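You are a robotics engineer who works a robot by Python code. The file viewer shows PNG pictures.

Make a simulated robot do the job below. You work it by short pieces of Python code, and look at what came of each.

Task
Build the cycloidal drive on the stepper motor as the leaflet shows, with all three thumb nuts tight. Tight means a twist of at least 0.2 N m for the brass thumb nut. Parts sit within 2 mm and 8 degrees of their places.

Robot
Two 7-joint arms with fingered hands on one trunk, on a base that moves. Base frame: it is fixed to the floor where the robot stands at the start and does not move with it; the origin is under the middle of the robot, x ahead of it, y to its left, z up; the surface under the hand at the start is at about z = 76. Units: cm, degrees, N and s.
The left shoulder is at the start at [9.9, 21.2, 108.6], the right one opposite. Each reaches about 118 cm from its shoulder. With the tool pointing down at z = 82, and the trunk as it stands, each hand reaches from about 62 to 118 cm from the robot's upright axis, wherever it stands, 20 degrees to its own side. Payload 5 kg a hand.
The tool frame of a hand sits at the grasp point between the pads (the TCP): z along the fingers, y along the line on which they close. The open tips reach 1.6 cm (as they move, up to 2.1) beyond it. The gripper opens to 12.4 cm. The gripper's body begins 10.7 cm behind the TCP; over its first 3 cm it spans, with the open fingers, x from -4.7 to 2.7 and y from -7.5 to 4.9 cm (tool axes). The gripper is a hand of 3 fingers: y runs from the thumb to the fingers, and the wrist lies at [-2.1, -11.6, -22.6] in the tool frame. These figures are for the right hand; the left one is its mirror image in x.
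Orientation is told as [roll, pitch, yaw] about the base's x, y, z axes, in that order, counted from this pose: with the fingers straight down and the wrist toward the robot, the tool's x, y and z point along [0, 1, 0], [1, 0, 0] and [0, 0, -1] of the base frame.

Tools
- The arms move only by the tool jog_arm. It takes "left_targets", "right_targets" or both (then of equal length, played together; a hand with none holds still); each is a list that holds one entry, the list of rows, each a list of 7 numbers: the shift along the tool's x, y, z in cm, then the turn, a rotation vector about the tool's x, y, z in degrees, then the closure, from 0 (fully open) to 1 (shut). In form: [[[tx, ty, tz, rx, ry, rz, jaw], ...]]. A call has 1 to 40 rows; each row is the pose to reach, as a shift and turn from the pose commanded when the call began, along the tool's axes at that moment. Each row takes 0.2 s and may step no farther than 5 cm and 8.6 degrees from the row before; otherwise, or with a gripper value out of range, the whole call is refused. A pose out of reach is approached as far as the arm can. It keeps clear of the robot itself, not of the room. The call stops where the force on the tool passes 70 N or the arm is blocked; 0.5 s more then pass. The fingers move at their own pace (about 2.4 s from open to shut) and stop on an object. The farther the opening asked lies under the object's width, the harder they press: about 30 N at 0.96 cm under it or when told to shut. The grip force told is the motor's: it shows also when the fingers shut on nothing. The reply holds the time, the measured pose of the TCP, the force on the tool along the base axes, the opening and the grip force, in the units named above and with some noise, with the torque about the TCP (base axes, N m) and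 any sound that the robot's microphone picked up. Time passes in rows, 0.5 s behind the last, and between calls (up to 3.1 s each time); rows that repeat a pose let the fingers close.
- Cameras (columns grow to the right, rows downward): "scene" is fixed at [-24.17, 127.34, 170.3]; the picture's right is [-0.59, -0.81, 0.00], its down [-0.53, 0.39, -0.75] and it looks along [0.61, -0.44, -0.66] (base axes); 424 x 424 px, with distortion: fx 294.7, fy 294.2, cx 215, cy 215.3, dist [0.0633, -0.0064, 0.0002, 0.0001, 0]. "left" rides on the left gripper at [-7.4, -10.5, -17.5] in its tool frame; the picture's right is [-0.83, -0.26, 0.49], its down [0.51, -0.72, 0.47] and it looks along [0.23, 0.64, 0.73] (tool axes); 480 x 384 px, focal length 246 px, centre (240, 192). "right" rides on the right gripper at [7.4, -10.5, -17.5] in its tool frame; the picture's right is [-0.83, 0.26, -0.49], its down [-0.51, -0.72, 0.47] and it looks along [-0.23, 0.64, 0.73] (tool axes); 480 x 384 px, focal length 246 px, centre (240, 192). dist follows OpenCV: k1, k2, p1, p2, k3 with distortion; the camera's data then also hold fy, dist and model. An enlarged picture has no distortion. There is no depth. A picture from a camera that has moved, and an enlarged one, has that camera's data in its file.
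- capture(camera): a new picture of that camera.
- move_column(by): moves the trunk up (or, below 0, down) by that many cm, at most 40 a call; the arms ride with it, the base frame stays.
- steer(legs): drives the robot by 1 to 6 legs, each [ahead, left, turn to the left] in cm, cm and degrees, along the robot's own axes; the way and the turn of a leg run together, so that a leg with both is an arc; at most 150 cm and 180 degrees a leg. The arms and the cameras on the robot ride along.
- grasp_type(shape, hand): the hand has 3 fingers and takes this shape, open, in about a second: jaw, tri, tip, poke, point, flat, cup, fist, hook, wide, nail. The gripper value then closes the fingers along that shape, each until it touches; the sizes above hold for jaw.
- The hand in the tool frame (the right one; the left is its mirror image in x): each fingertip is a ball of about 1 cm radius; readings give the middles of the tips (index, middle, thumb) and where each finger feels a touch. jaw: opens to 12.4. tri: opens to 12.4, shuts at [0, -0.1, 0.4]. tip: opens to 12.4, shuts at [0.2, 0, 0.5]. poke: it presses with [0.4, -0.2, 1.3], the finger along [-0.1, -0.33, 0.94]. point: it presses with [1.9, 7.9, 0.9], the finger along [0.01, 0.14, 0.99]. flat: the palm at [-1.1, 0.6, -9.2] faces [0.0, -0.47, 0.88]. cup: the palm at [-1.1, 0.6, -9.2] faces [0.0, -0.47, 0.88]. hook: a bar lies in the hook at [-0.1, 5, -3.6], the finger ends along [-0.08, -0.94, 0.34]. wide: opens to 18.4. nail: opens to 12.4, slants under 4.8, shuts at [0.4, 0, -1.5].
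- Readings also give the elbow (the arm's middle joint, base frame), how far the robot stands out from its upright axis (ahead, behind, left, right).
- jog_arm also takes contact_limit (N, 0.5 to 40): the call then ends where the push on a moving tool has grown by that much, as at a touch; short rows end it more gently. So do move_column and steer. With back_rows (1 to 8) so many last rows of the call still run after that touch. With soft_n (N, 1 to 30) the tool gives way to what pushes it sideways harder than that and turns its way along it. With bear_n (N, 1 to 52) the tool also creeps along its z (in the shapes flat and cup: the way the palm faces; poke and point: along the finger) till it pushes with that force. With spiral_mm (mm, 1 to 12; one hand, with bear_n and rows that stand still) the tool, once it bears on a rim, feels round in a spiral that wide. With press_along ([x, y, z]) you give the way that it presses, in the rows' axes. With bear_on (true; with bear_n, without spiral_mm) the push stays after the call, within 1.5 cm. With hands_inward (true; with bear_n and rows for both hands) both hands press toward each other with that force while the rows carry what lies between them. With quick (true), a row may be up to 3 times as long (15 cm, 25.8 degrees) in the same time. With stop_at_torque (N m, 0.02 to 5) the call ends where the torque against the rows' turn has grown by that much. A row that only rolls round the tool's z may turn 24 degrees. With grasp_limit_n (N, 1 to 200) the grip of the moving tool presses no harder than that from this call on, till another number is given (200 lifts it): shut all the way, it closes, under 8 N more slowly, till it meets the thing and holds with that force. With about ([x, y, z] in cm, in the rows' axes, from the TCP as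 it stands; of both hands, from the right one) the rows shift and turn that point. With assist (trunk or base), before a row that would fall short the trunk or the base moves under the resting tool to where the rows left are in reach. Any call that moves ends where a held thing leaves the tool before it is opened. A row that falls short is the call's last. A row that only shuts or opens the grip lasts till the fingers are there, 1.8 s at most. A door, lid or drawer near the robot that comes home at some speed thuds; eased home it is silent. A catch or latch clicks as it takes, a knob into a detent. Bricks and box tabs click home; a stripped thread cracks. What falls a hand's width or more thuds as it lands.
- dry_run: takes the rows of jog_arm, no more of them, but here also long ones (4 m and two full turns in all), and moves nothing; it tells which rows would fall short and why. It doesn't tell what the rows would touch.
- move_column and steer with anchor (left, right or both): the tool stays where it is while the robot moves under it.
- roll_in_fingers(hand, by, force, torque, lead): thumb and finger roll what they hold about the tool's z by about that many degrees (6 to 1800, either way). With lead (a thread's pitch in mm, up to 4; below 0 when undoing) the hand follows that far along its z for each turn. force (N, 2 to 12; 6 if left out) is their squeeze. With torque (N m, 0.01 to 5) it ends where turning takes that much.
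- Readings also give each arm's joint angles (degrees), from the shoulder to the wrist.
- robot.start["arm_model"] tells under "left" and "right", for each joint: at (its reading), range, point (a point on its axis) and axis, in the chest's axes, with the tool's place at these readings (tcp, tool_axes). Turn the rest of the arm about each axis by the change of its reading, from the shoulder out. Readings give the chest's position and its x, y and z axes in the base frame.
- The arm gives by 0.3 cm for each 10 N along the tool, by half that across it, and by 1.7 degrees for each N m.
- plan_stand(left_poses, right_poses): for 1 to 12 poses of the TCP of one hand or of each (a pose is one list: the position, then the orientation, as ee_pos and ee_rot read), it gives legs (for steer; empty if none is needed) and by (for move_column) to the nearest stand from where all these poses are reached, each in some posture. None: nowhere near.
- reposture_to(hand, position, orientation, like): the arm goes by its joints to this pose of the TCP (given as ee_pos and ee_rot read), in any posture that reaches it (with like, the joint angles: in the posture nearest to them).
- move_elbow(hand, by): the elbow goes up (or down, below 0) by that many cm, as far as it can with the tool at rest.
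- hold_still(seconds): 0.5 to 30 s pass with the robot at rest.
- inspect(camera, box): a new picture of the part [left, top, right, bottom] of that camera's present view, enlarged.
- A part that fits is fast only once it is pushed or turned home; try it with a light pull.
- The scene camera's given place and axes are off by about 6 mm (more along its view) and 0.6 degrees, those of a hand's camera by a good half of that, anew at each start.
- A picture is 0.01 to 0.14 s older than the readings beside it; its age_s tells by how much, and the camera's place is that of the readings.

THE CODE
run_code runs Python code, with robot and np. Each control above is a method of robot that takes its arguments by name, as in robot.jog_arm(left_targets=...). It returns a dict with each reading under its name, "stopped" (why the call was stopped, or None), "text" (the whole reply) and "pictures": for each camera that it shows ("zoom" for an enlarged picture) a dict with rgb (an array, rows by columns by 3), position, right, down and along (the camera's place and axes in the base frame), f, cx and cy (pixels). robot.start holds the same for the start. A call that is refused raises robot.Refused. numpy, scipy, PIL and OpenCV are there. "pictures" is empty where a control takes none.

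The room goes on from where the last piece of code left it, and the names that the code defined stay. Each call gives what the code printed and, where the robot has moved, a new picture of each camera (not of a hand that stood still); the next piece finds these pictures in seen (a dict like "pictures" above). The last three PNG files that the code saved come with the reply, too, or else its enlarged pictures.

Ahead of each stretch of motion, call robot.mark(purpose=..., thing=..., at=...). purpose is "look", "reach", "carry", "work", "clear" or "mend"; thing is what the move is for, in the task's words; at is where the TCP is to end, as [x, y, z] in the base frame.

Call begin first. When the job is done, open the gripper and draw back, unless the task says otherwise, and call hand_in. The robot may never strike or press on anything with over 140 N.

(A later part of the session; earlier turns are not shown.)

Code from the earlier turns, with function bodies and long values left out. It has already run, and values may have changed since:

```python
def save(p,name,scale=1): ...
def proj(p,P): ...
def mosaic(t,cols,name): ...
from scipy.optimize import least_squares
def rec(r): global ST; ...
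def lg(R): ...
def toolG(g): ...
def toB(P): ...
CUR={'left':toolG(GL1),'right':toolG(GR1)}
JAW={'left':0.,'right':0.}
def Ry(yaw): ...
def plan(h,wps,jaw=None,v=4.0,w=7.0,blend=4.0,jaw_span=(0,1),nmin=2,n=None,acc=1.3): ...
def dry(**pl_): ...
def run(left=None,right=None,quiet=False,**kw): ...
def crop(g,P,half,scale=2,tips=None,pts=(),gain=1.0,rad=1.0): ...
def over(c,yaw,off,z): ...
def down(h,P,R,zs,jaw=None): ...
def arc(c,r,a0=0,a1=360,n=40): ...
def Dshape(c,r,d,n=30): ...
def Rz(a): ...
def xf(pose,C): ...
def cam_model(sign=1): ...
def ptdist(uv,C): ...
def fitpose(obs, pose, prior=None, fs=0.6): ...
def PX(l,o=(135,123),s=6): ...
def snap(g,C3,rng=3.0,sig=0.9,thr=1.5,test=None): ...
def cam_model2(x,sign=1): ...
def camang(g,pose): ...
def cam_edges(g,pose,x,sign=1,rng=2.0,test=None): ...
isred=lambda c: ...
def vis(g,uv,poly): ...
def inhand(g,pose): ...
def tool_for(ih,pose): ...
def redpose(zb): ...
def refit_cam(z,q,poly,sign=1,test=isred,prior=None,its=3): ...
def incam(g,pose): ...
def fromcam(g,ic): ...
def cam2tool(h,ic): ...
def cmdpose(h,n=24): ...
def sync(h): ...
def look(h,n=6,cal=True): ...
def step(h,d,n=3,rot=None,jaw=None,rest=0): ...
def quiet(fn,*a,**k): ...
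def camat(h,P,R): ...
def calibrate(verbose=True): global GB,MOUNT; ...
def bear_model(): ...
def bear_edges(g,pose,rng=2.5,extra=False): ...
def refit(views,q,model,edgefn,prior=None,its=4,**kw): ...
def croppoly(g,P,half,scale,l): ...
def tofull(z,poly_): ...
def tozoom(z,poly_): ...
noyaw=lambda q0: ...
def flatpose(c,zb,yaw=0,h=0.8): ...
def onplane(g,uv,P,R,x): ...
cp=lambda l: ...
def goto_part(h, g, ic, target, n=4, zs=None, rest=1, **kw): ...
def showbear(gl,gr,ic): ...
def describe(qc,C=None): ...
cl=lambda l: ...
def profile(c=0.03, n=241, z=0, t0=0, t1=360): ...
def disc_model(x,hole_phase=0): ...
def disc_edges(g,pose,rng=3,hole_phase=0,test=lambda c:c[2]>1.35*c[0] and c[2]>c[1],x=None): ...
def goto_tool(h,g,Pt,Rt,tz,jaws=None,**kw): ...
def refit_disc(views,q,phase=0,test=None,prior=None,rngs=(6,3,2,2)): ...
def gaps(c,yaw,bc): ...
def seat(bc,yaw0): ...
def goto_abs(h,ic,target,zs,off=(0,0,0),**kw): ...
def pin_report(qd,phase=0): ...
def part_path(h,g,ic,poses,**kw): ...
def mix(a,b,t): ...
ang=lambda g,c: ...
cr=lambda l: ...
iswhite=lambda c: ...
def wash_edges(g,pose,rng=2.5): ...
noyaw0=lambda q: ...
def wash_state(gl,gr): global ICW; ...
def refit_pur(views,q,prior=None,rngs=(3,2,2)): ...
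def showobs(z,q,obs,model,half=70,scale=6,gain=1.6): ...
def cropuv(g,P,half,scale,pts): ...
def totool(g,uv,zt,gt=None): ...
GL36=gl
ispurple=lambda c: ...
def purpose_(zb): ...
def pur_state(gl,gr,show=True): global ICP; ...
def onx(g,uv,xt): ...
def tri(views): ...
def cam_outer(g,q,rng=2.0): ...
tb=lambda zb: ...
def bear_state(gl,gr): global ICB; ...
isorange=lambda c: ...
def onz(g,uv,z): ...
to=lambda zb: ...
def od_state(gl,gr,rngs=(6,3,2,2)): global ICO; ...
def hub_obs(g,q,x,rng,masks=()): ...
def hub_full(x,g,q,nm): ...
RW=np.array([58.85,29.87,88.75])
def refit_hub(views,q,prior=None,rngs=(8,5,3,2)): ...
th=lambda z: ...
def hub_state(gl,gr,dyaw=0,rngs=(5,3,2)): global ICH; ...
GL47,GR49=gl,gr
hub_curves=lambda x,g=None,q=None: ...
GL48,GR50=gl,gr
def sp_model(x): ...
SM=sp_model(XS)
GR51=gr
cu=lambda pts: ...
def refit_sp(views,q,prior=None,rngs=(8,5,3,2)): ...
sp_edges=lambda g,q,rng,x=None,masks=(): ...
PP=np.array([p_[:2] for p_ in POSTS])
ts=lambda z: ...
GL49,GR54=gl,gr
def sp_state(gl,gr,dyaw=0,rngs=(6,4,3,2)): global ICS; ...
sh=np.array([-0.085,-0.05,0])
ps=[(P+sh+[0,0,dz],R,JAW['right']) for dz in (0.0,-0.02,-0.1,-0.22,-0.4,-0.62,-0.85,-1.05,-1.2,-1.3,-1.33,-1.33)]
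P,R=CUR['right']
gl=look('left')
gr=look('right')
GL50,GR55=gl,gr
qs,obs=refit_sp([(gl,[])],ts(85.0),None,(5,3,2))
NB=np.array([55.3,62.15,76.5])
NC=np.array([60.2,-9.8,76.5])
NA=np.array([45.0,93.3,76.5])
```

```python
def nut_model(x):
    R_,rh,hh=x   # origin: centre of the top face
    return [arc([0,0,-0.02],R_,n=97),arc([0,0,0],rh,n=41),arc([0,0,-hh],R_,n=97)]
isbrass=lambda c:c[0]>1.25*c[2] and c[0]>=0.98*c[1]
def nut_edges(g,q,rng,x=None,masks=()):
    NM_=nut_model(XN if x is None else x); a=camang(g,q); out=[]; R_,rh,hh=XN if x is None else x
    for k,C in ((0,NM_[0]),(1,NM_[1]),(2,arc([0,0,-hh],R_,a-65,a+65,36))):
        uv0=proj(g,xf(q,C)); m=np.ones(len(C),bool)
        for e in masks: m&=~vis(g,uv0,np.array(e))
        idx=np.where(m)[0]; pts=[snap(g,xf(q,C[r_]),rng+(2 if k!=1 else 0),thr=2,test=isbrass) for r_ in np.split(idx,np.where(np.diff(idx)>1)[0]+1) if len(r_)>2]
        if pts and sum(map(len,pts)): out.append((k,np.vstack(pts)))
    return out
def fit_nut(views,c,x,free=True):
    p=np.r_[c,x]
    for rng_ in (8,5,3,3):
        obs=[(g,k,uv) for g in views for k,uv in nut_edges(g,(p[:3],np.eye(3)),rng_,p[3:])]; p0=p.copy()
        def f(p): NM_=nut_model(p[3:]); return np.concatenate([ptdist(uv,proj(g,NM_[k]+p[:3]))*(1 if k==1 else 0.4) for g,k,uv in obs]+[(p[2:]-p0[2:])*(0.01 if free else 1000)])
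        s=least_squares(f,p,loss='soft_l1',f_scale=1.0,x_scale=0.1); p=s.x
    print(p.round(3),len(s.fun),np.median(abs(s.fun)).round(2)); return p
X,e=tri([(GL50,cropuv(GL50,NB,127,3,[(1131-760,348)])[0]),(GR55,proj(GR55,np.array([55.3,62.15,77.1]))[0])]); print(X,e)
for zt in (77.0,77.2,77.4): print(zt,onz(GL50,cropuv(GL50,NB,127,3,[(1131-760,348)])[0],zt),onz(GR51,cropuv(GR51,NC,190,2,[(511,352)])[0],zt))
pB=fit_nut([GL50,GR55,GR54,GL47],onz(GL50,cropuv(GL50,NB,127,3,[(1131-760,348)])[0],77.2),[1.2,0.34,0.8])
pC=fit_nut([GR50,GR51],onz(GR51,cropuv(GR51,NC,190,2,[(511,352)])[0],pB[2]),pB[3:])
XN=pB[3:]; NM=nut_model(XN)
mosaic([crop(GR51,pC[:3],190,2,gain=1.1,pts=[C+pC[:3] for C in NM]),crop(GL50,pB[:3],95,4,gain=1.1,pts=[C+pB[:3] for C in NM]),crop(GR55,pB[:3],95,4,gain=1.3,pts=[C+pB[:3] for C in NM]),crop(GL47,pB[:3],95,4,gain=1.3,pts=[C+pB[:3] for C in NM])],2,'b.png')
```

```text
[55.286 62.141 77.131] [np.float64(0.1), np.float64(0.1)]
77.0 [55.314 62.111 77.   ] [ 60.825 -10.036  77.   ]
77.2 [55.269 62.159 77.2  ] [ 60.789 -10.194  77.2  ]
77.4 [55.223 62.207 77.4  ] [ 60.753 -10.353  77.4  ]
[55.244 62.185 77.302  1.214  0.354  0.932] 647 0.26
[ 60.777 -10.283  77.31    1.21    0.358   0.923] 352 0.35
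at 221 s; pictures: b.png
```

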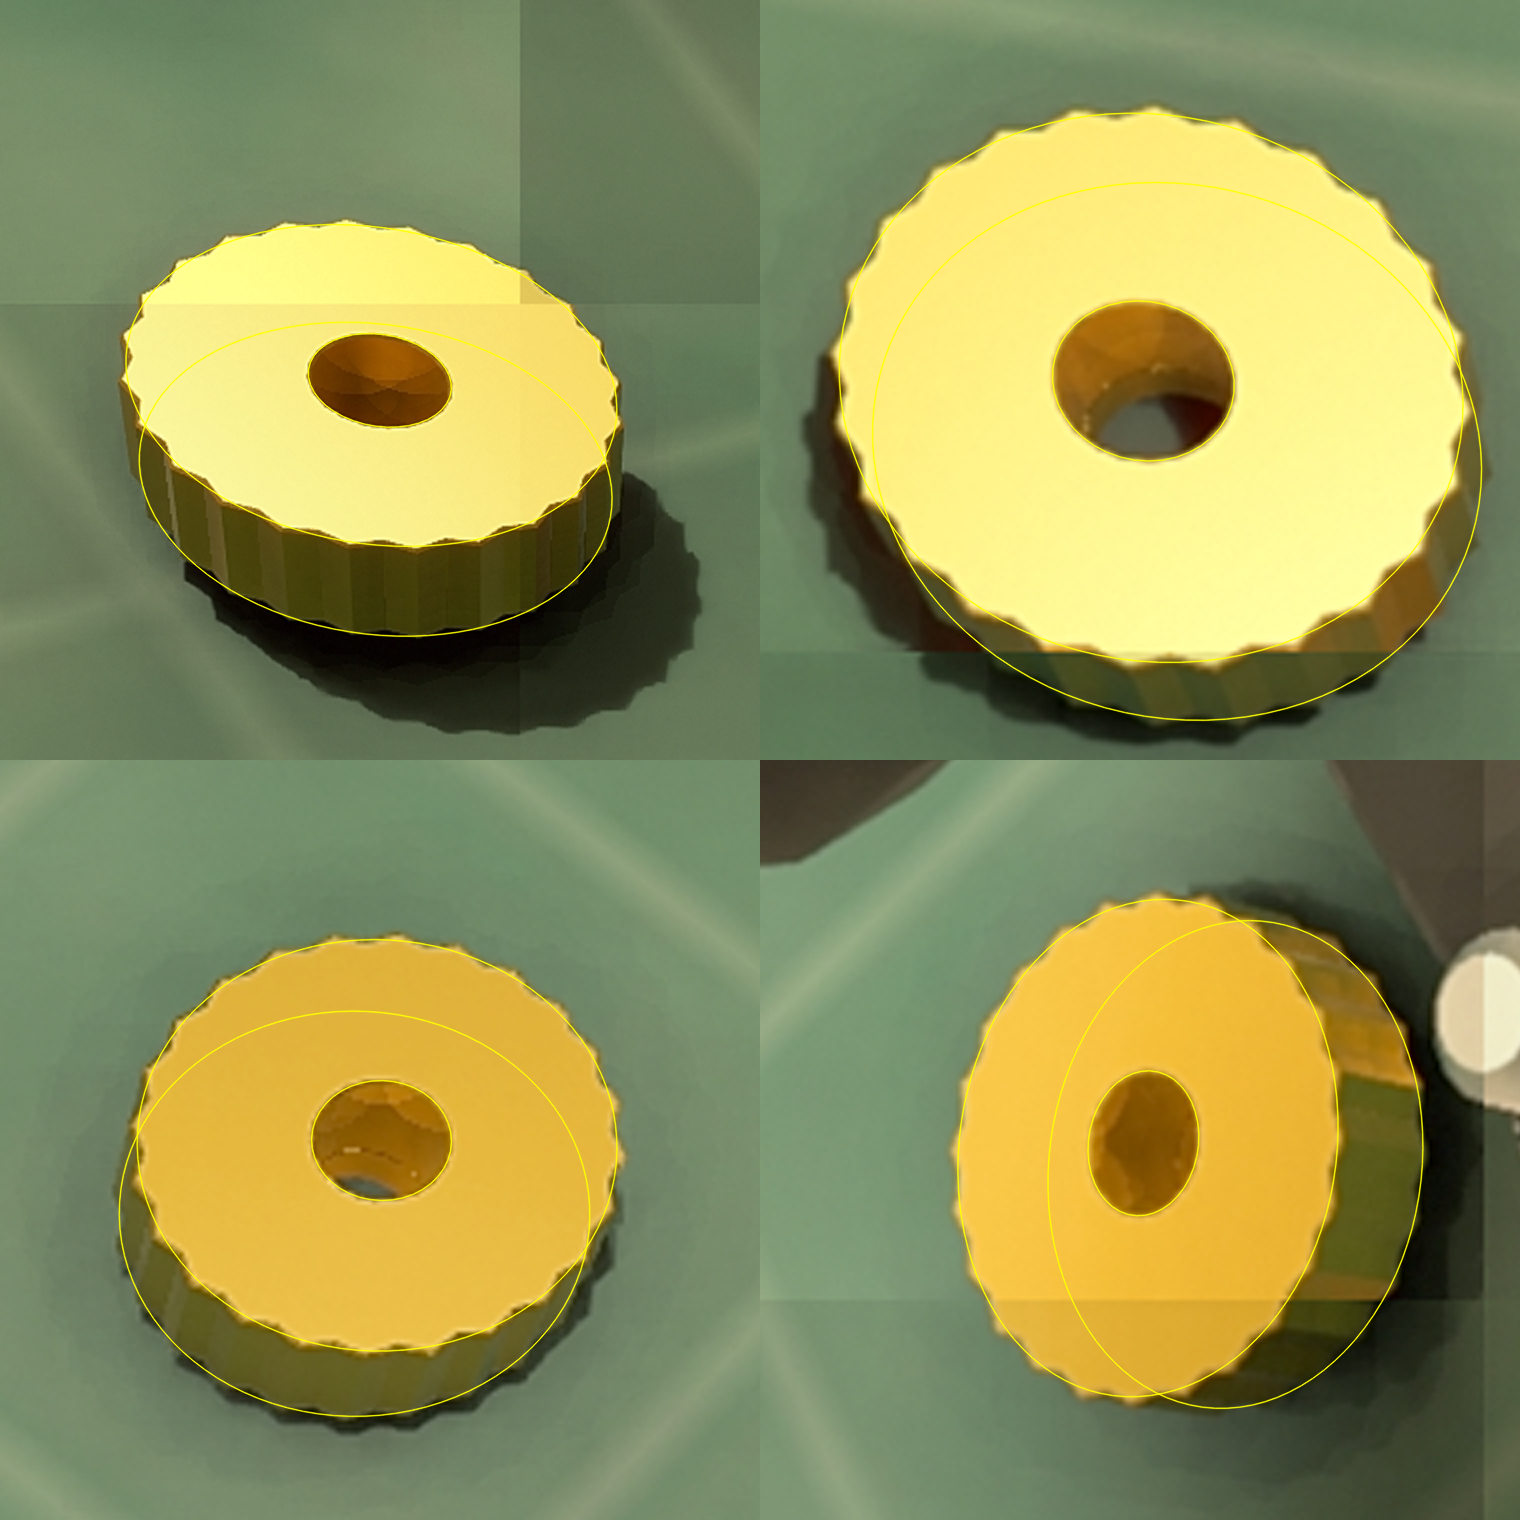

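```python
NB=pB[:3].copy(); NC=pC[:3].copy(); YNB=-5; YNC=43
PB=over(NB,YNB,(-0.1,0.0),77.85); PC=over(NC,YNC,(0.1,0.0),77.85)
robot.mark(purpose='reach',thing='brass thumb nut',at=list(toB(PB)))
rec(robot.grasp_type(shape='tip',hand='right')); JAW['right']=0; sync('left'); sync('right')
pr=plan('right',[([56.3,38,90.7],30),(PC+[-0.3,4,7],YNC),(PC+[0,0,2.5],YNC),(PC+[0,0,0.9],YNC)],jaw=0.705,v=4.6,blend=[5,4,1],jaw_span=(0,0.7))
pr+=down('right',PC,Ry(YNC),PC[2]+np.array([0.45,0.25,0.2]),jaw=0.705)
pl=plan('left',[(PB+[0.5,0.8,8],-10),(PB+[0,0,3.5],YNB),(PB+[0,0,0.9],YNB)],jaw=0.705,v=2.2,w=5,blend=[3,1])
pl+=down('left',PB,Ry(YNB),PB[2]+np.array([0.45,0.25,0.2]),jaw=0.705)
pl=[(CUR['left'][0],CUR['left'][1],JAW['left'])]*(len(pr)-len(pl))+pl
for a,b in zip(pl,pr): print(a[0].round(1),b[0].round(1),round(b[2],2))
d=dry(left=pl,right=pr); assert 'every row' in d['text']
r=run(left=pl,right=pr)
gl=look('left'); gr=look('right'); GL51,GR56=gl,gr
for h,g,N in (('left',gl,NB),('right',gr,NC)):
    Pn,Rn=toolG(g); print(h,'nut top in tool',Rn.T@(N-Pn))
mosaic([crop(g,N,210,2,gain=1.3,pts=[C+N for C in NM]) for g,N in ((gl,NB),(gr,NC))],2,'a.png')
```

```text
[61.5 68.7 87.9] [55.6 50.8 90.7] 0.06
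[61.5 68.7 87.9] [55.7 48.7 90.7] 0.11
[61.5 68.7 87.9] [55.9 45.3 90.7] 0.17
[61.5 68.7 87.9] [56.2 40.8 90.7] 0.22
[61.5 68.7 87.9] [56.5 36.3 90.4] 0.28
[61.5 68.7 87.9] [56.9 31.9 89.9] 0.34
[61.5 68.7 87.9] [57.3 27.5 89.3] 0.39
[61.5 68.7 87.9] [57.7 23.  88.7] 0.45
[61.1 68.3 87.8] [58.2 18.6 88.1] 0.5
[60.1 67.4 87.4] [58.6 14.2 87.6] 0.56
[59.  66.3 87. ] [59.   9.8 87. ] 0.62
[57.9 65.2 86.6] [59.4  5.3 86.4] 0.67
[56.8 64.1 86.2] [59.9  0.9 85.8] 0.7
[55.8 63.1 85. ] [60.3 -3.5 85.2] 0.7
[55.4 62.6 83. ] [60.6 -7.5 83.4] 0.7
[55.3 62.3 80.9] [60.8 -9.7 81.1] 0.7
[55.3 62.3 79.3] [ 60.8 -10.4  79.4] 0.7
[55.3 62.3 78.8] [ 60.8 -10.4  78.8] 0.7
[55.3 62.3 78.3] [ 60.8 -10.4  78.3] 0.7
[55.3 62.3 78.1] [ 60.8 -10.4  78.1] 0.7
[55.3 62.3 78. ] [ 60.8 -10.4  78. ] 0.7
dry {'left': 21, 'right': 21} ['every row is in reach', 'left fingertips at the last pose, as now bent (base frame): [[57.7, 62.2, 77.5], [54.8, 63.9, 83.7], [52.6, 62.8, 77.6]]', 'right fingertips at the last pose, as now bent (base frame): [[66.0, -5.2, 77.8], [61.5, -11.3, 83.8], [55.6, -15.0, 77.9]]']
t 227.7 stopped: None
left [55.11, 62.54, 77.95] [-0.3, -0.1, -5.0] F [-0.5, 0.0, 0.4] T [0.0, 0.02, -0.01] w 3.39 g 0.1 [[-0.1, 2.85, 0.55], [1.3, -0.43, -5.71], [-0.07, -2.92, 0.43]]
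right [60.83, -10.05, 78.1] [0.0, 0.2, 43.0] F [0.4, -0.3, -0.9] T [0.04, 0.0, -0.01] w 3.63 g 0.0 [[0.19, 2.75, 0.48], [-1.33, -0.56, -5.72], [0.0, -2.9, 0.36]]
{"left joints allow a turn about the tool's z of": [190.0, -140.0], "right joints allow a turn about the tool's z of": [160.0, -170.0]}
grid n 193 sd [0.001 0.    0.001]
left tool in G [55.26  62.292 78.022] [-0.233 -0.105 -5.12 ] | real-commanded [ 0.023 -0.014 -0.007] [-0.312 -0.006 -0.101]
grid n 356 sd [0. 0. 0.]
right tool in G [ 60.705 -10.327  78.049] [-0.008  0.196 42.925] | real-commanded [-0.106  0.055 -0.   ] [-0.009  0.149 -0.039]
left nut top in tool [-0.106 -0.008  0.721]
right nut top in tool [-0.017  0.085  0.739]
at 228 s; pictures: scene, right, left, a.png
```

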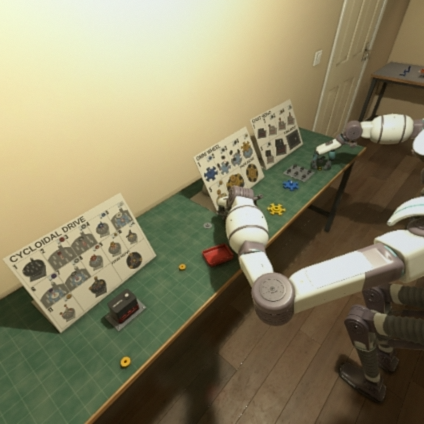

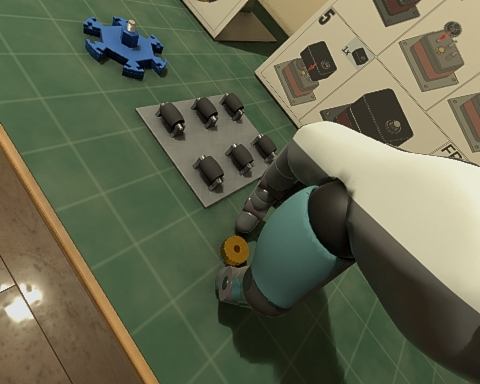

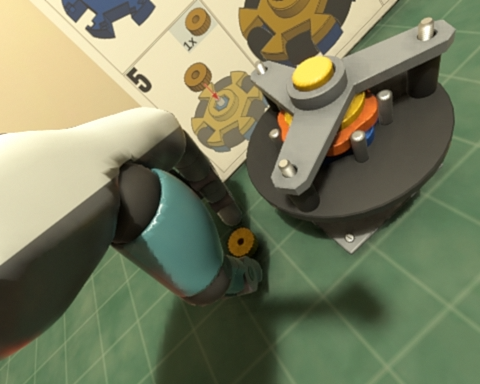

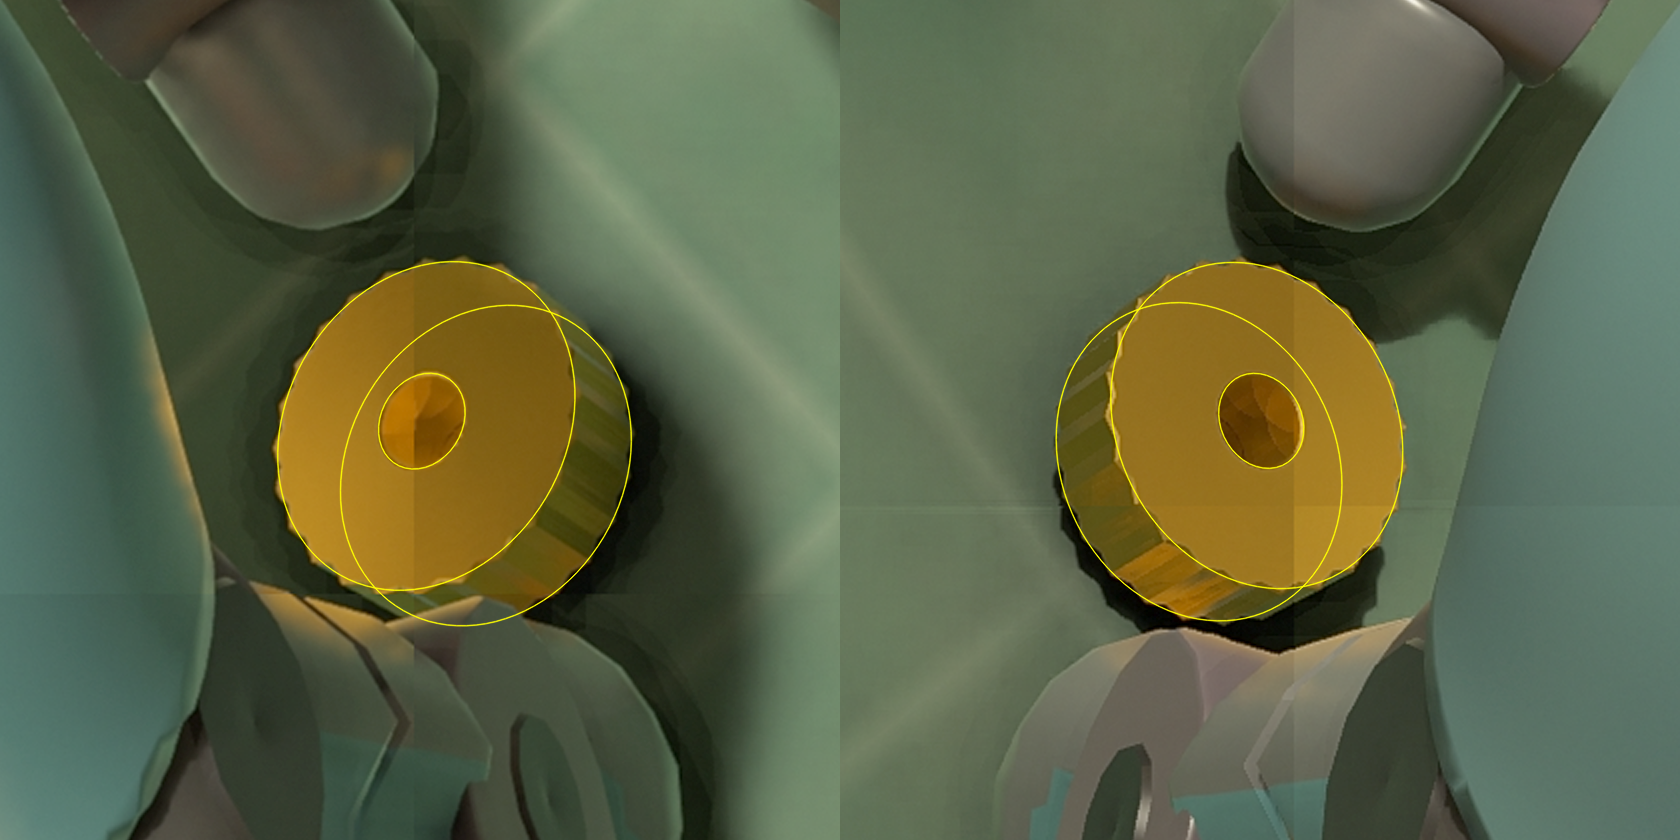

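```python
Pl,Rl=CUR['left']; Pr,Rr=CUR['right']
Pl2=Pl+[0,0,-0.2]; Pr2=Pr+[0,0,-0.22]+Rr[:,1]*0.06-Rr[:,0]*0.08
cs=(0.705,0.705,0.705,0.74,0.775,0.81,0.86,0.86)
r=run(left=[(Pl2,Rl,c) for c in cs],right=[(Pr2,Rr,c) for c in cs],bear_n=2,grasp_limit_n=6)
gl=look('left'); gr=look('right'); GL52,GR57=gl,gr
for h,g,N in (('left',gl,NB),('right',gr,NC)):
    Pn,Rn=toolG(g); print(h,'nut top in tool',Rn.T@(N-Pn))
mosaic([crop(g,N,210,2,gain=1.3,pts=[C+N for C in NM]) for g,N in ((gl,NB),(gr,NC))],2,'a.png')
```

```text
t 230.4 stopped: None
left [55.14, 62.61, 77.65] [0.0, 0.1, -5.0] F [1.2, 0.9, 2.3] T [-0.03, -0.04, 0.05] w 2.74 g 5.7 [[-0.24, 2.0, 0.4], [1.24, -0.3, -7.06], [0.07, -2.12, 0.34]]
right [60.86, -9.95, 77.7] [0.0, 0.0, 43.1] F [0.9, -0.1, 2.6] T [0.02, -0.04, -0.03] w 2.79 g 6.2 [[0.21, 2.06, 0.35], [-1.29, -0.29, -7.07], [-0.01, -2.14, 0.19]]
{'left_mean force': [0.55, 0.1, 1.75], 'left_touch': [[-0.34, 1.62, 0.93], None, [-0.02, -1.2, 0.33]], 'right_mean force': [0.46, 0.41, 1.58], 'right_touch': [[0.25, 1.9, 1.05], None, [0.02, -1.25, 0.28]], "left joints allow a turn about the tool's z of": [190.0, -140.0], "right joints allow a turn about the tool's z of": [160.0, -170.0]}
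grid n 181 sd [0.001 0.001 0.001]
left tool in G [55.29  62.333 77.58 ] [ 0.003  0.061 -5.092] | real-commanded [0.042 0.001 0.038] [ 0.011  0.045 -0.116]
grid n 344 sd [0. 0. 0.]
right tool in G [ 60.796 -10.355  77.62 ] [ 0.008  0.054 42.915] | real-commanded [-0.046  0.025  0.063] [ 0.087  0.001 -0.058]
left nut top in tool [-0.152 -0.032  0.278]
right nut top in tool [0.065 0.035 0.309]
at 230 s; pictures: scene, right, left, a.png
```

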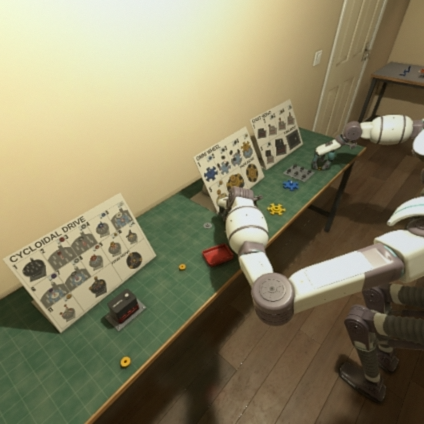

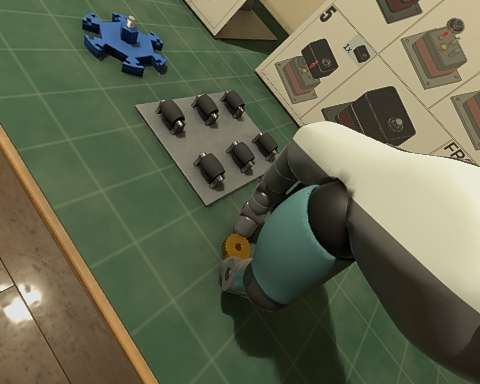

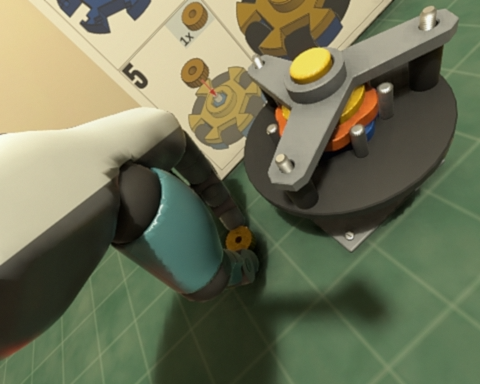

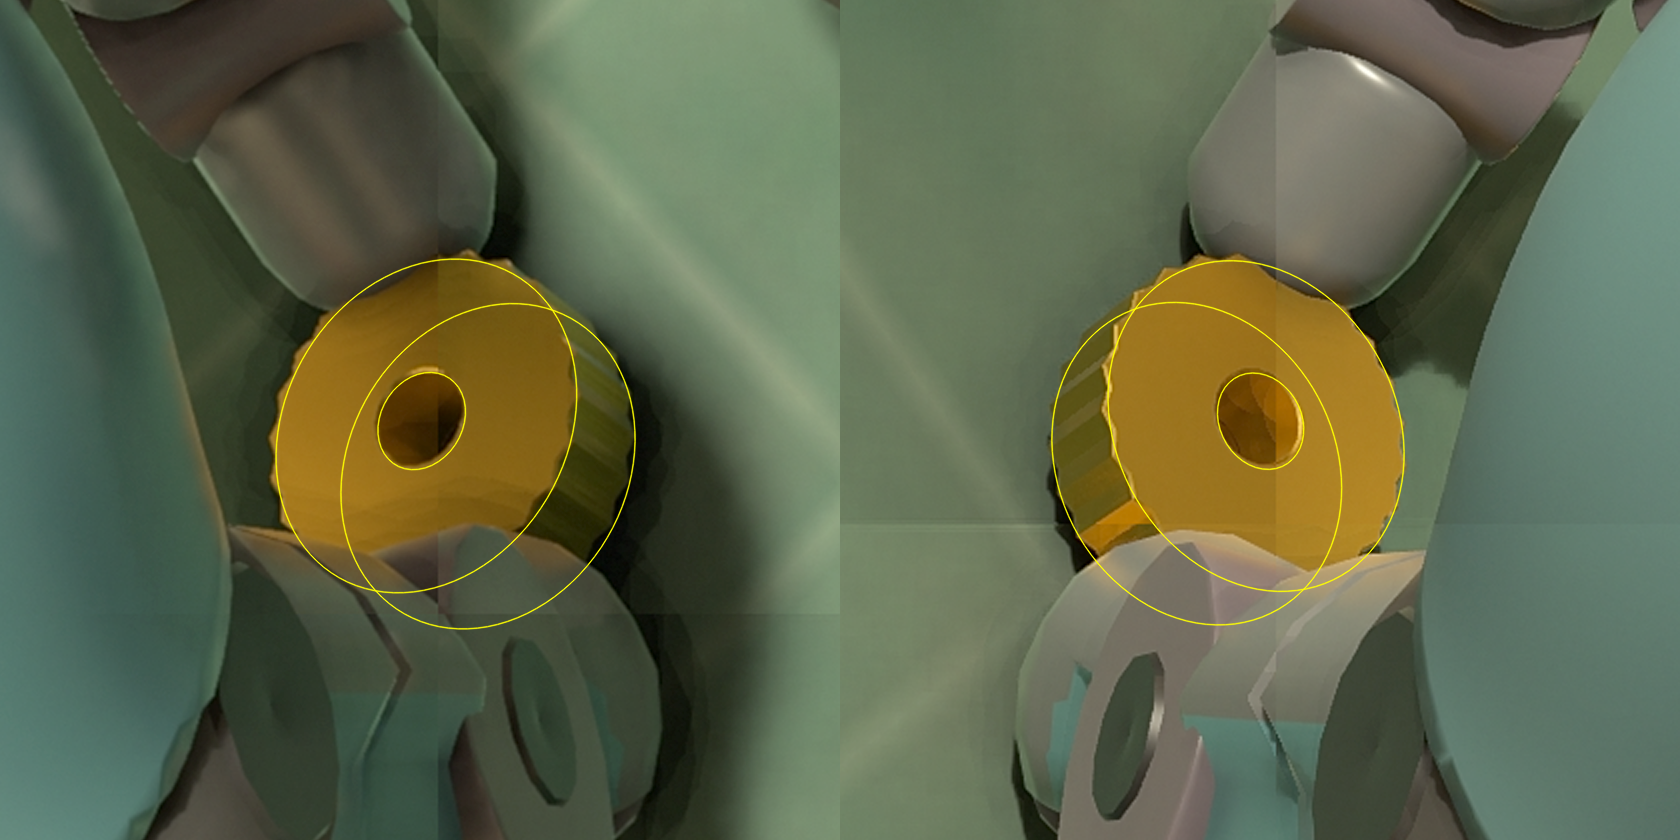

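```python
robot.mark(purpose='carry',thing='brass thumb nut',at=list(toB(np.r_[PP[2],88.0])))
Pl,Rl=CUR['left']; Pr,Rr=CUR['right']; zs=np.array([0.15,0.35,0.65,1.0,1.25])
r=run(left=down('left',Pl,Rl,Pl[2]+zs),right=down('right',Pr,Rr,Pr[2]+zs))
def refit_nut(views,q,prior=None,rngs=(8,5,3,2)):
    import io,contextlib; q0=q
    pri=lambda q_:np.r_[lg(q_[1]@q0[1].T)@q0[1][:,2]*200,[] if prior is None else prior(q_)]
    for rng_ in rngs:
        obs=[(g,NM[k],uv) for g,ms in views for k,uv in nut_edges(g,q,rng_,None,ms)]
        obs=obs+[o for o in obs if o[1] is NM[1]]*2
        with contextlib.redirect_stdout(io.StringIO()) as b: q=fitpose(obs,q,pri,fs=max(0.8,rng_/5))
    print(sum(len(o[2]) for o in obs),b.getvalue().strip()); return q
MN={'left':[cropuv(GL52,NB,210,2,[(150,500),(380,535),(440,515),(520,520),(600,555),(680,700),(680,840),(150,840)]),cropuv(GL52,NB,210,2,[(180,150),(300,325),(360,312),(440,275),(500,255),(520,100)])],
    'right':[cropuv(GR57,NC,210,2,[(170,680),(250,555),(330,520),(400,525),(470,550),(620,530),(620,840),(170,840)]),cropuv(GR57,NC,210,2,[(330,100),(345,250),(410,275),(480,315),(530,320),(660,150)])]}
ICN={'left':incam(GL52,(NB,np.eye(3))),'right':incam(GR57,(NC,np.eye(3)))}
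gl=look('left'); gr=look('right'); GL53,GR58=gl,gr; ims=[]
for h,g in (('left',gl),('right',gr)):
    q=refit_nut([(g,MN[h])],fromcam(g,ICN[h]),rngs=(12,8,5,3,2)); ICN[h]=incam(g,q); t=cam2tool(h,ICN[h]); print(h,'in tool',t[0],t[1][:,2])
    ims.append(crop(g,q[0],210,2,gain=1.3,pts=[xf(q,C) for C in NM]))
mosaic(ims,2,'a.png')
```

```text
t 231.8 stopped: None
left [55.12, 62.58, 78.74] [0.0, 0.2, -5.0] F [0.1, -0.7, -0.2] T [0.0, 0.0, 0.0] w 2.74 g 6.3 [[-0.24, 2.0, 0.4], [1.24, -0.3, -7.06], [0.07, -2.12, 0.34]]
right [60.78, -9.97, 78.9] [0.0, 0.1, 43.1] F [-0.9, 0.0, -0.2] T [-0.02, 0.0, 0.01] w 2.76 g 6.3 [[0.21, 2.06, 0.35], [-1.29, -0.29, -7.07], [-0.01, -2.14, 0.19]]
{'left_touch': [[-0.4, 1.31, 0.37], None, [-0.03, -1.22, 0.31]], 'right_touch': [[0.07, 1.31, 0.39], None, [0.08, -1.21, 0.31]], "left joints allow a turn about the tool's z of": [190.0, -140.0], "right joints allow a turn about the tool's z of": [160.0, -170.0]}
grid n 217 sd [0.001 0.001 0.001]
left tool in G [55.263 62.326 78.685] [ 0.025  0.173 -5.129] | real-commanded [ 0.008 -0.003 -0.111] [ 0.048  0.133 -0.166]
grid n 381 sd [0. 0. 0.]
right tool in G [ 60.77  -10.333  78.868] [-0.02   0.162 42.912] | real-commanded [-0.076  0.046  0.06 ] [-0.062  0.087 -0.085]
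180 pose [55.246 62.169 78.424] rpy [ 1.2  1.9 -0. ] axis [ 0.034 -0.02   0.999] sd px 0.63 +- [0.025 0.014 0.04 ] [0.4 0.4 0.2]
left in tool [-0.159 -0.002  0.261] [-0.017  0.033 -0.999]
201 pose [ 60.813 -10.216  78.452] rpy [-1.3 -0.3 -0. ] axis [-0.006  0.023  1.   ] sd px 0.74 +- [0.022 0.004 0.033] [0.4 0.3 0.2]
right in tool [0.057 0.112 0.416] [ 0.021  0.009 -1.   ]
at 232 s; pictures: scene, right, left, a.png
```

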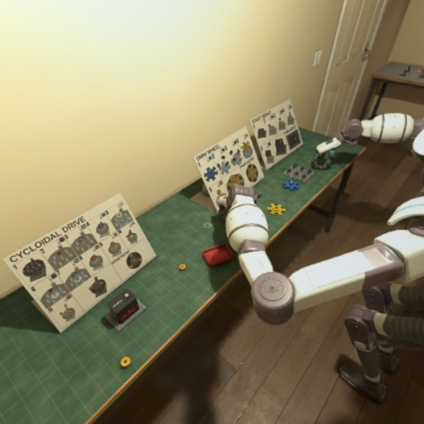

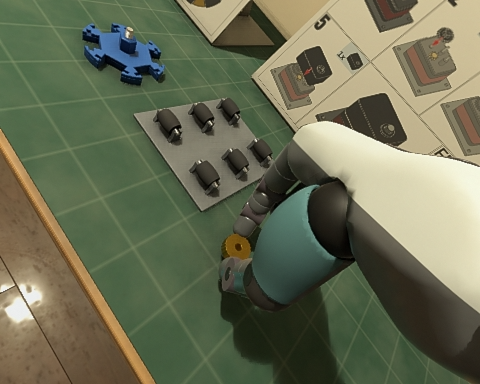

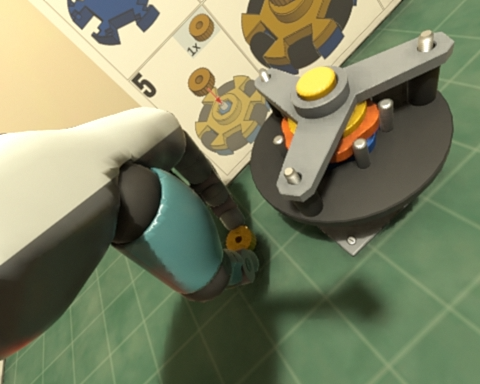

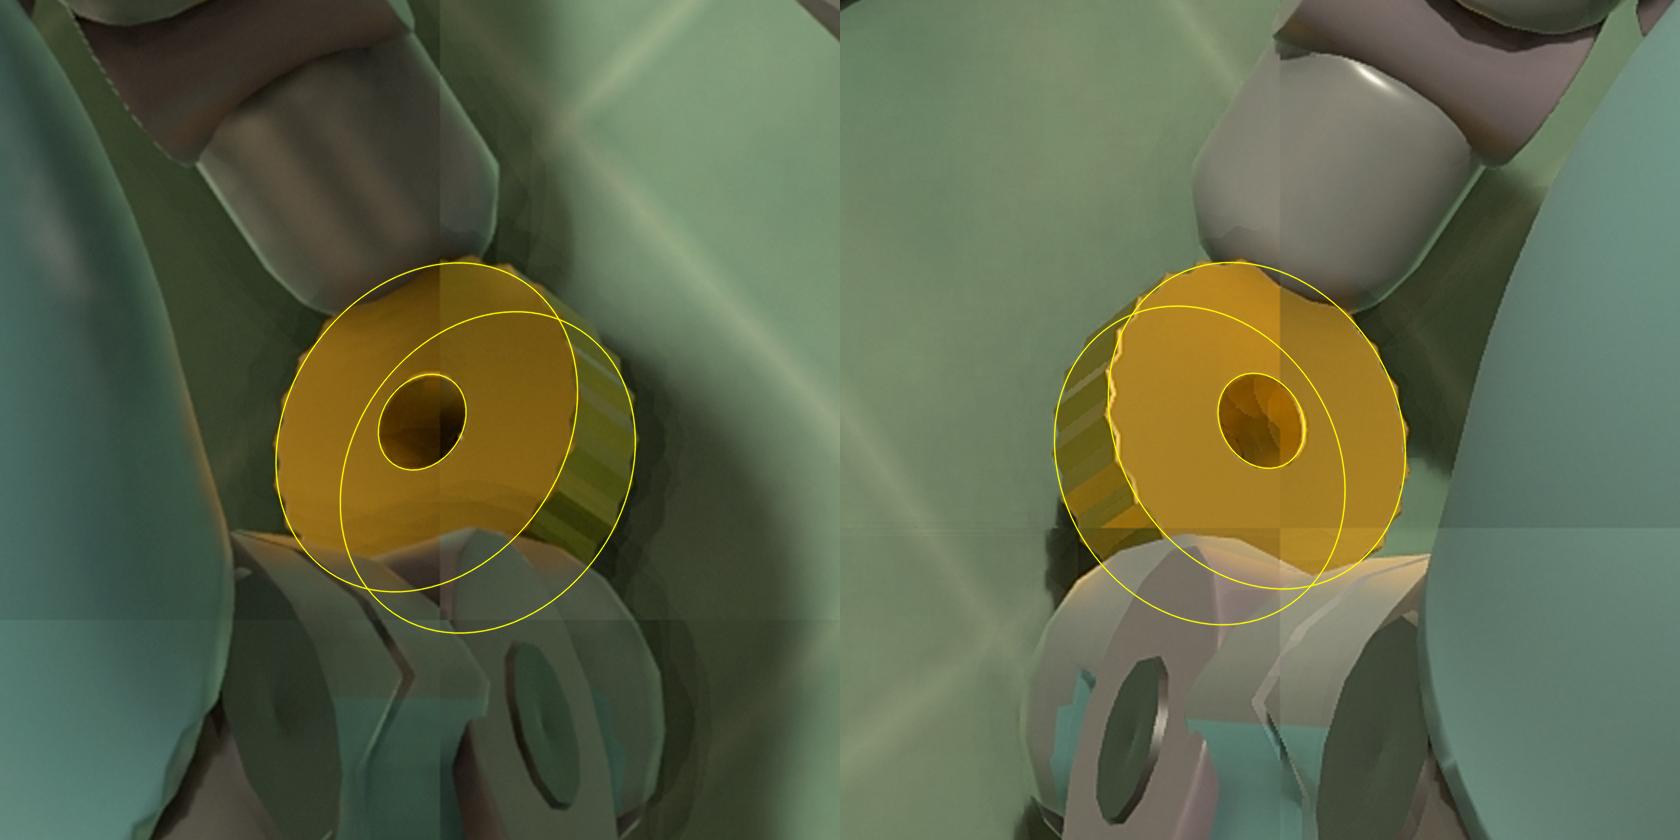

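```python
def nut_target(h,k,zb,yaw):
    # tool pose (vertical tool) that puts the nut's lower end centre at stud k, height zb
    t=cam2tool(h,ICN[h]); b=t[0]+t[1]@np.array([0,0,-1.3]); R=Ry(yaw); return np.r_[PP[k],zb]-R@b,R
Pt,Rt=nut_target('left',2,86.9,-17); print(Pt)
robot.mark(purpose='carry',thing='brass thumb nut',at=list(toB(Pt-[0,0,0.7])))
Pl=CUR['left'][0]; Pr=CUR['right'][0]
pl=plan('left',[(np.r_[Pl[:2]+[0.2,0.4],90.6],-7),(np.r_[Pt[:2],90.6],Rt),(Pt+[0,0,0.6],Rt)],v=2.4,blend=[2.5,1.3],acc=0.8)
pl+=down('left',Pt,Rt,Pt[2]+np.array([0.3,0.08,0,0]))
pr=plan('right',[(np.r_[Pr[:2]+[0,1.5],85.0],43),(RW,45)],v=3.2,blend=4,acc=0.8)
n=max(len(pl),len(pr)); pl+= [pl[-1]]*(n-len(pl)); pr+=[pr[-1]]*(n-len(pr))
for a,b in zip(pl,pr): print(a[0].round(1),b[0].round(1))
d=dry(left=pl,right=pr); assert 'every row' in d['text']
r=run(left=pl,right=pr)
gl=look('left'); gr=look('right'); GL54,GR59=gl,gr
q=fromcam(gl,ICN['left'])
mosaic([crop(g,q[0]-[0,0,0.7],210,2,gain=1.3,pts=[xf(q,C) for C in NM]) for g in (gl,gr)],2,'a.png'); QREF=q
```

```text
[53.893 47.159 88.46 ]
[55.3 62.3 79.3] [ 60.8 -10.2  79.3]
[55.3 62.4 80.6] [60.8 -9.9 80.6]
[55.3 62.5 82.6] [60.8 -9.4 82.7]
[55.4 62.5 84.9] [60.8 -7.4 84.7]
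[55.4 62.6 87.2] [60.6 -4.4 85.4]
[55.4 62.4 89.4] [60.5 -1.3 85.7]
[55.2 60.7 90.6] [60.3  1.8 86. ]
[55.  58.4 90.6] [60.1  5.  86.3]
[54.8 56.1 90.6] [60.   8.1 86.6]
[54.6 53.9 90.6] [59.8 11.2 86.9]
[54.3 51.6 90.6] [59.7 14.3 87.2]
[54.1 49.4 90.6] [59.5 17.4 87.5]
[53.9 47.5 90.4] [59.3 20.5 87.8]
[53.9 47.2 89.4] [59.2 23.6 88.1]
[53.9 47.2 89.1] [59.  26.4 88.4]
[53.9 47.2 88.8] [58.9 28.3 88.6]
[53.9 47.2 88.5] [58.9 29.5 88.7]
[53.9 47.2 88.5] [58.8 29.9 88.8]
[53.9 47.2 88.5] [58.8 29.9 88.8]
dry {'left': 19, 'right': 19} ['every row is in reach', 'left fingertips at the last pose, as now bent (base frame): [[55.7, 46.7, 88.0], [53.9, 48.7, 95.5], [51.8, 48.0, 88.1]]', 'right fingertips at the last pose, as now bent (base frame): [[60.2, 31.8, 88.3], [59.5, 29.0, 95.8], [57.3, 28.7, 88.5]]']
t 235.9 stopped: None
left [53.85, 47.54, 88.33] [0.2, -0.1, -16.9] F [-0.1, 1.2, -1.4] T [-0.02, -0.01, -0.02] w 2.32 g 6.5 [[-0.12, 1.85, 0.46], [1.24, -0.3, -7.06], [-0.11, -2.22, 0.29]]
right [58.82, 30.19, 88.69] [0.2, -0.1, 44.9] F [0.0, -0.4, -1.2] T [0.01, -0.02, 0.0] w 2.73 g 6.6 [[0.21, 2.06, 0.35], [-1.29, -0.29, -7.07], [-0.01, -2.14, 0.19]]
{'left_touch': [[-0.24, 1.27, 0.52], None, [-0.01, -1.16, 0.43]], 'right_touch': [[0.11, 1.28, 0.39], None, [0.16, -1.24, 0.31]], "left joints allow a turn about the tool's z of": [200.0, -140.0], "right joints allow a turn about the tool's z of": [140.0, -190.0]}
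grid n 577 sd [0.001 0.    0.001]
left tool in G [53.901 47.149 88.307] [  0.198  -0.001 -17.067] | real-commanded [-0.02   0.027 -0.093] [ 0.204 -0.004 -0.028]
grid n 426 sd [0.001 0.    0.001]
right tool in G [58.78  29.931 88.593] [ 0.243 -0.088 44.748] | real-commanded [-0.08   0.046 -0.131] [ 0.274  0.117 -0.233]
at 236 s; pictures: scene, right, left, a.png
```

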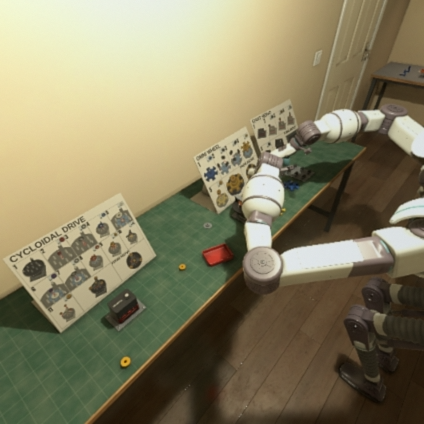

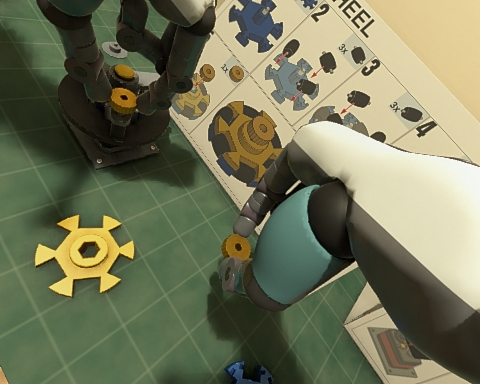

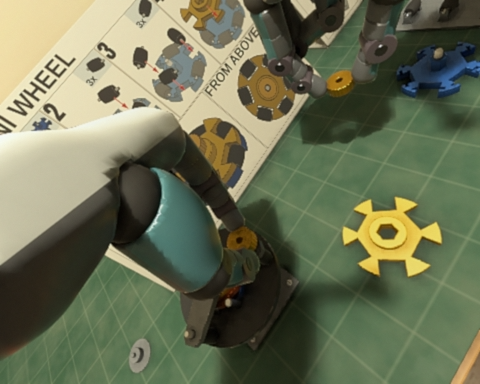

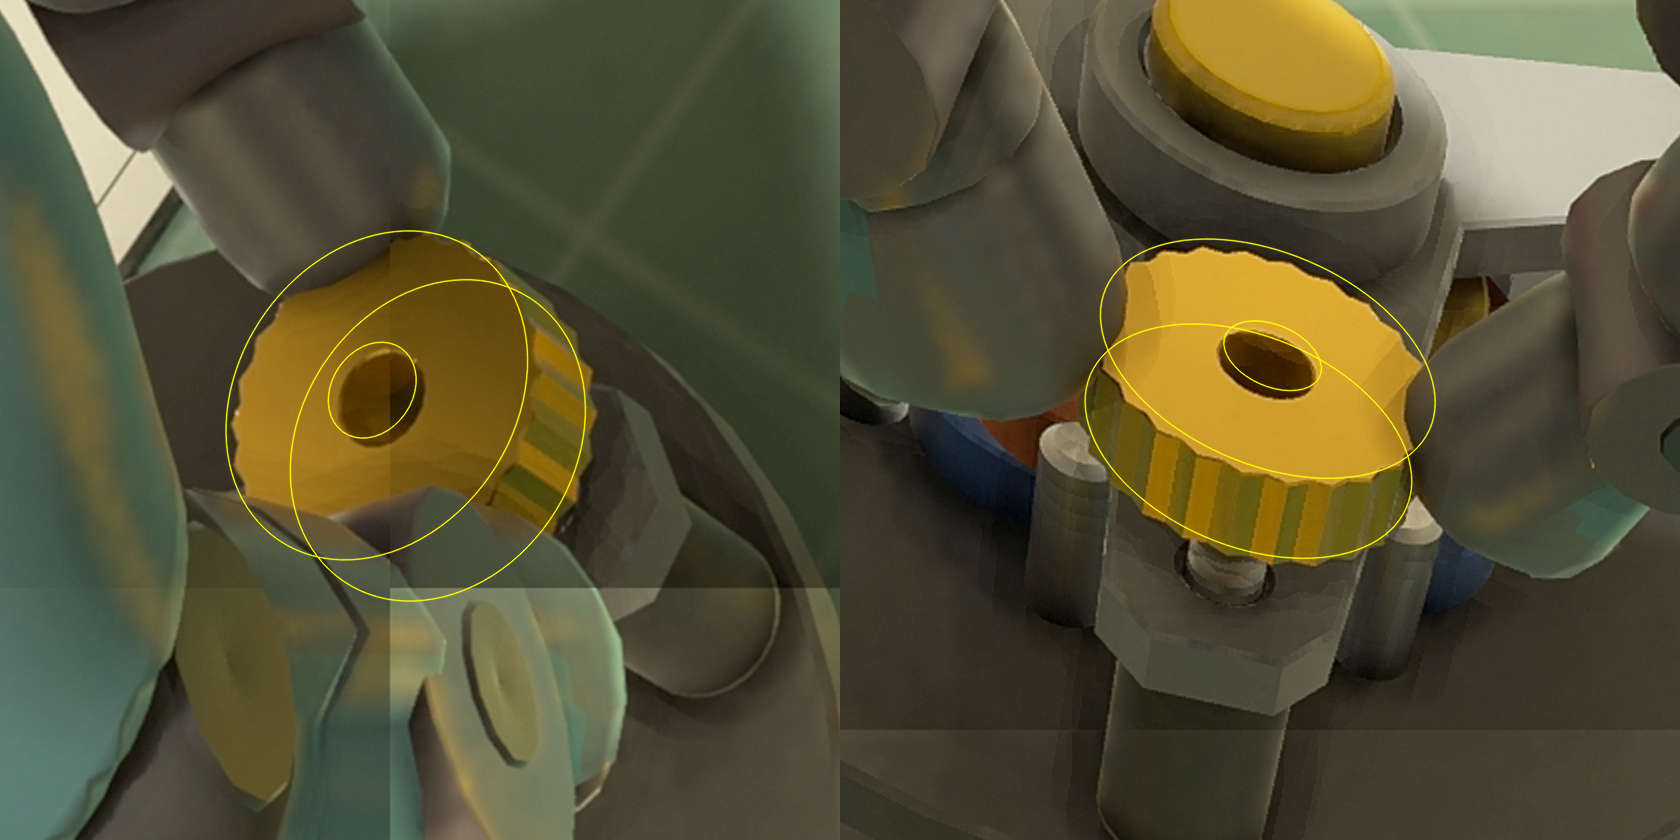

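```python
c0=QREF[0]-[0,0,0.7]
MO={'left':([cropuv(gr,c0,210,2,[(0,100),(270,180),(300,270),(296,330),(270,380),(230,430),(0,430)]),cropuv(gr,c0,210,2,[(590,345),(555,400),(560,470),(600,540),(840,600),(840,200)])],proj(gr,QREF[0])[0])}
def nut_state(h,k,gl,gr,rngs=(10,6,4,3,2),other=True):
    g,go=(gl,gr) if h=='left' else (gr,gl); q=fromcam(g,ICN[h]); views=[(g,MN[h])]
    if other: ms,ref=MO[h]; o=proj(go,q[0])[0]-ref; views.append((go,[m+o for m in ms]))
    q=refit_nut(views,q,rngs=rngs); ICN[h]=incam(g,q); b=xf(q,np.array([0,0,-1.3])); t=cam2tool(h,ICN[h])
    print('lower end',b,'err',b[:2]-PP[k],'tilt',np.degrees(np.arccos(q[1][2,2])).round(1),'in tool',t[0],t[1][:,2])
    st=[arc(np.r_[PP[k],86.4],0.2),arc(np.r_[PP[k],85.7],0.34)]
    mosaic([crop(g_,q[0]-[0,0,0.7],210,2,gain=1.3,pts=[xf(q,C) for C in NM]) for g_ in (gl,gr)],2,'a.png'); return q
qn=nut_state('left',2,gl,gr)
```

```text
416 pose [53.823 47.008 87.939] rpy [  0.3   0.6 -12. ] axis [ 0.009 -0.008  1.   ] sd px 0.52 +- [0.001 0.001 0.002] [0.1 0.1 0.2]
lower end [53.811 47.018 86.639] err [ 0.001 -0.023] tilt 0.7 in tool [-0.159 -0.033  0.367] [-0.001  0.011 -1.   ]
at 236 s; pictures: a.png
```

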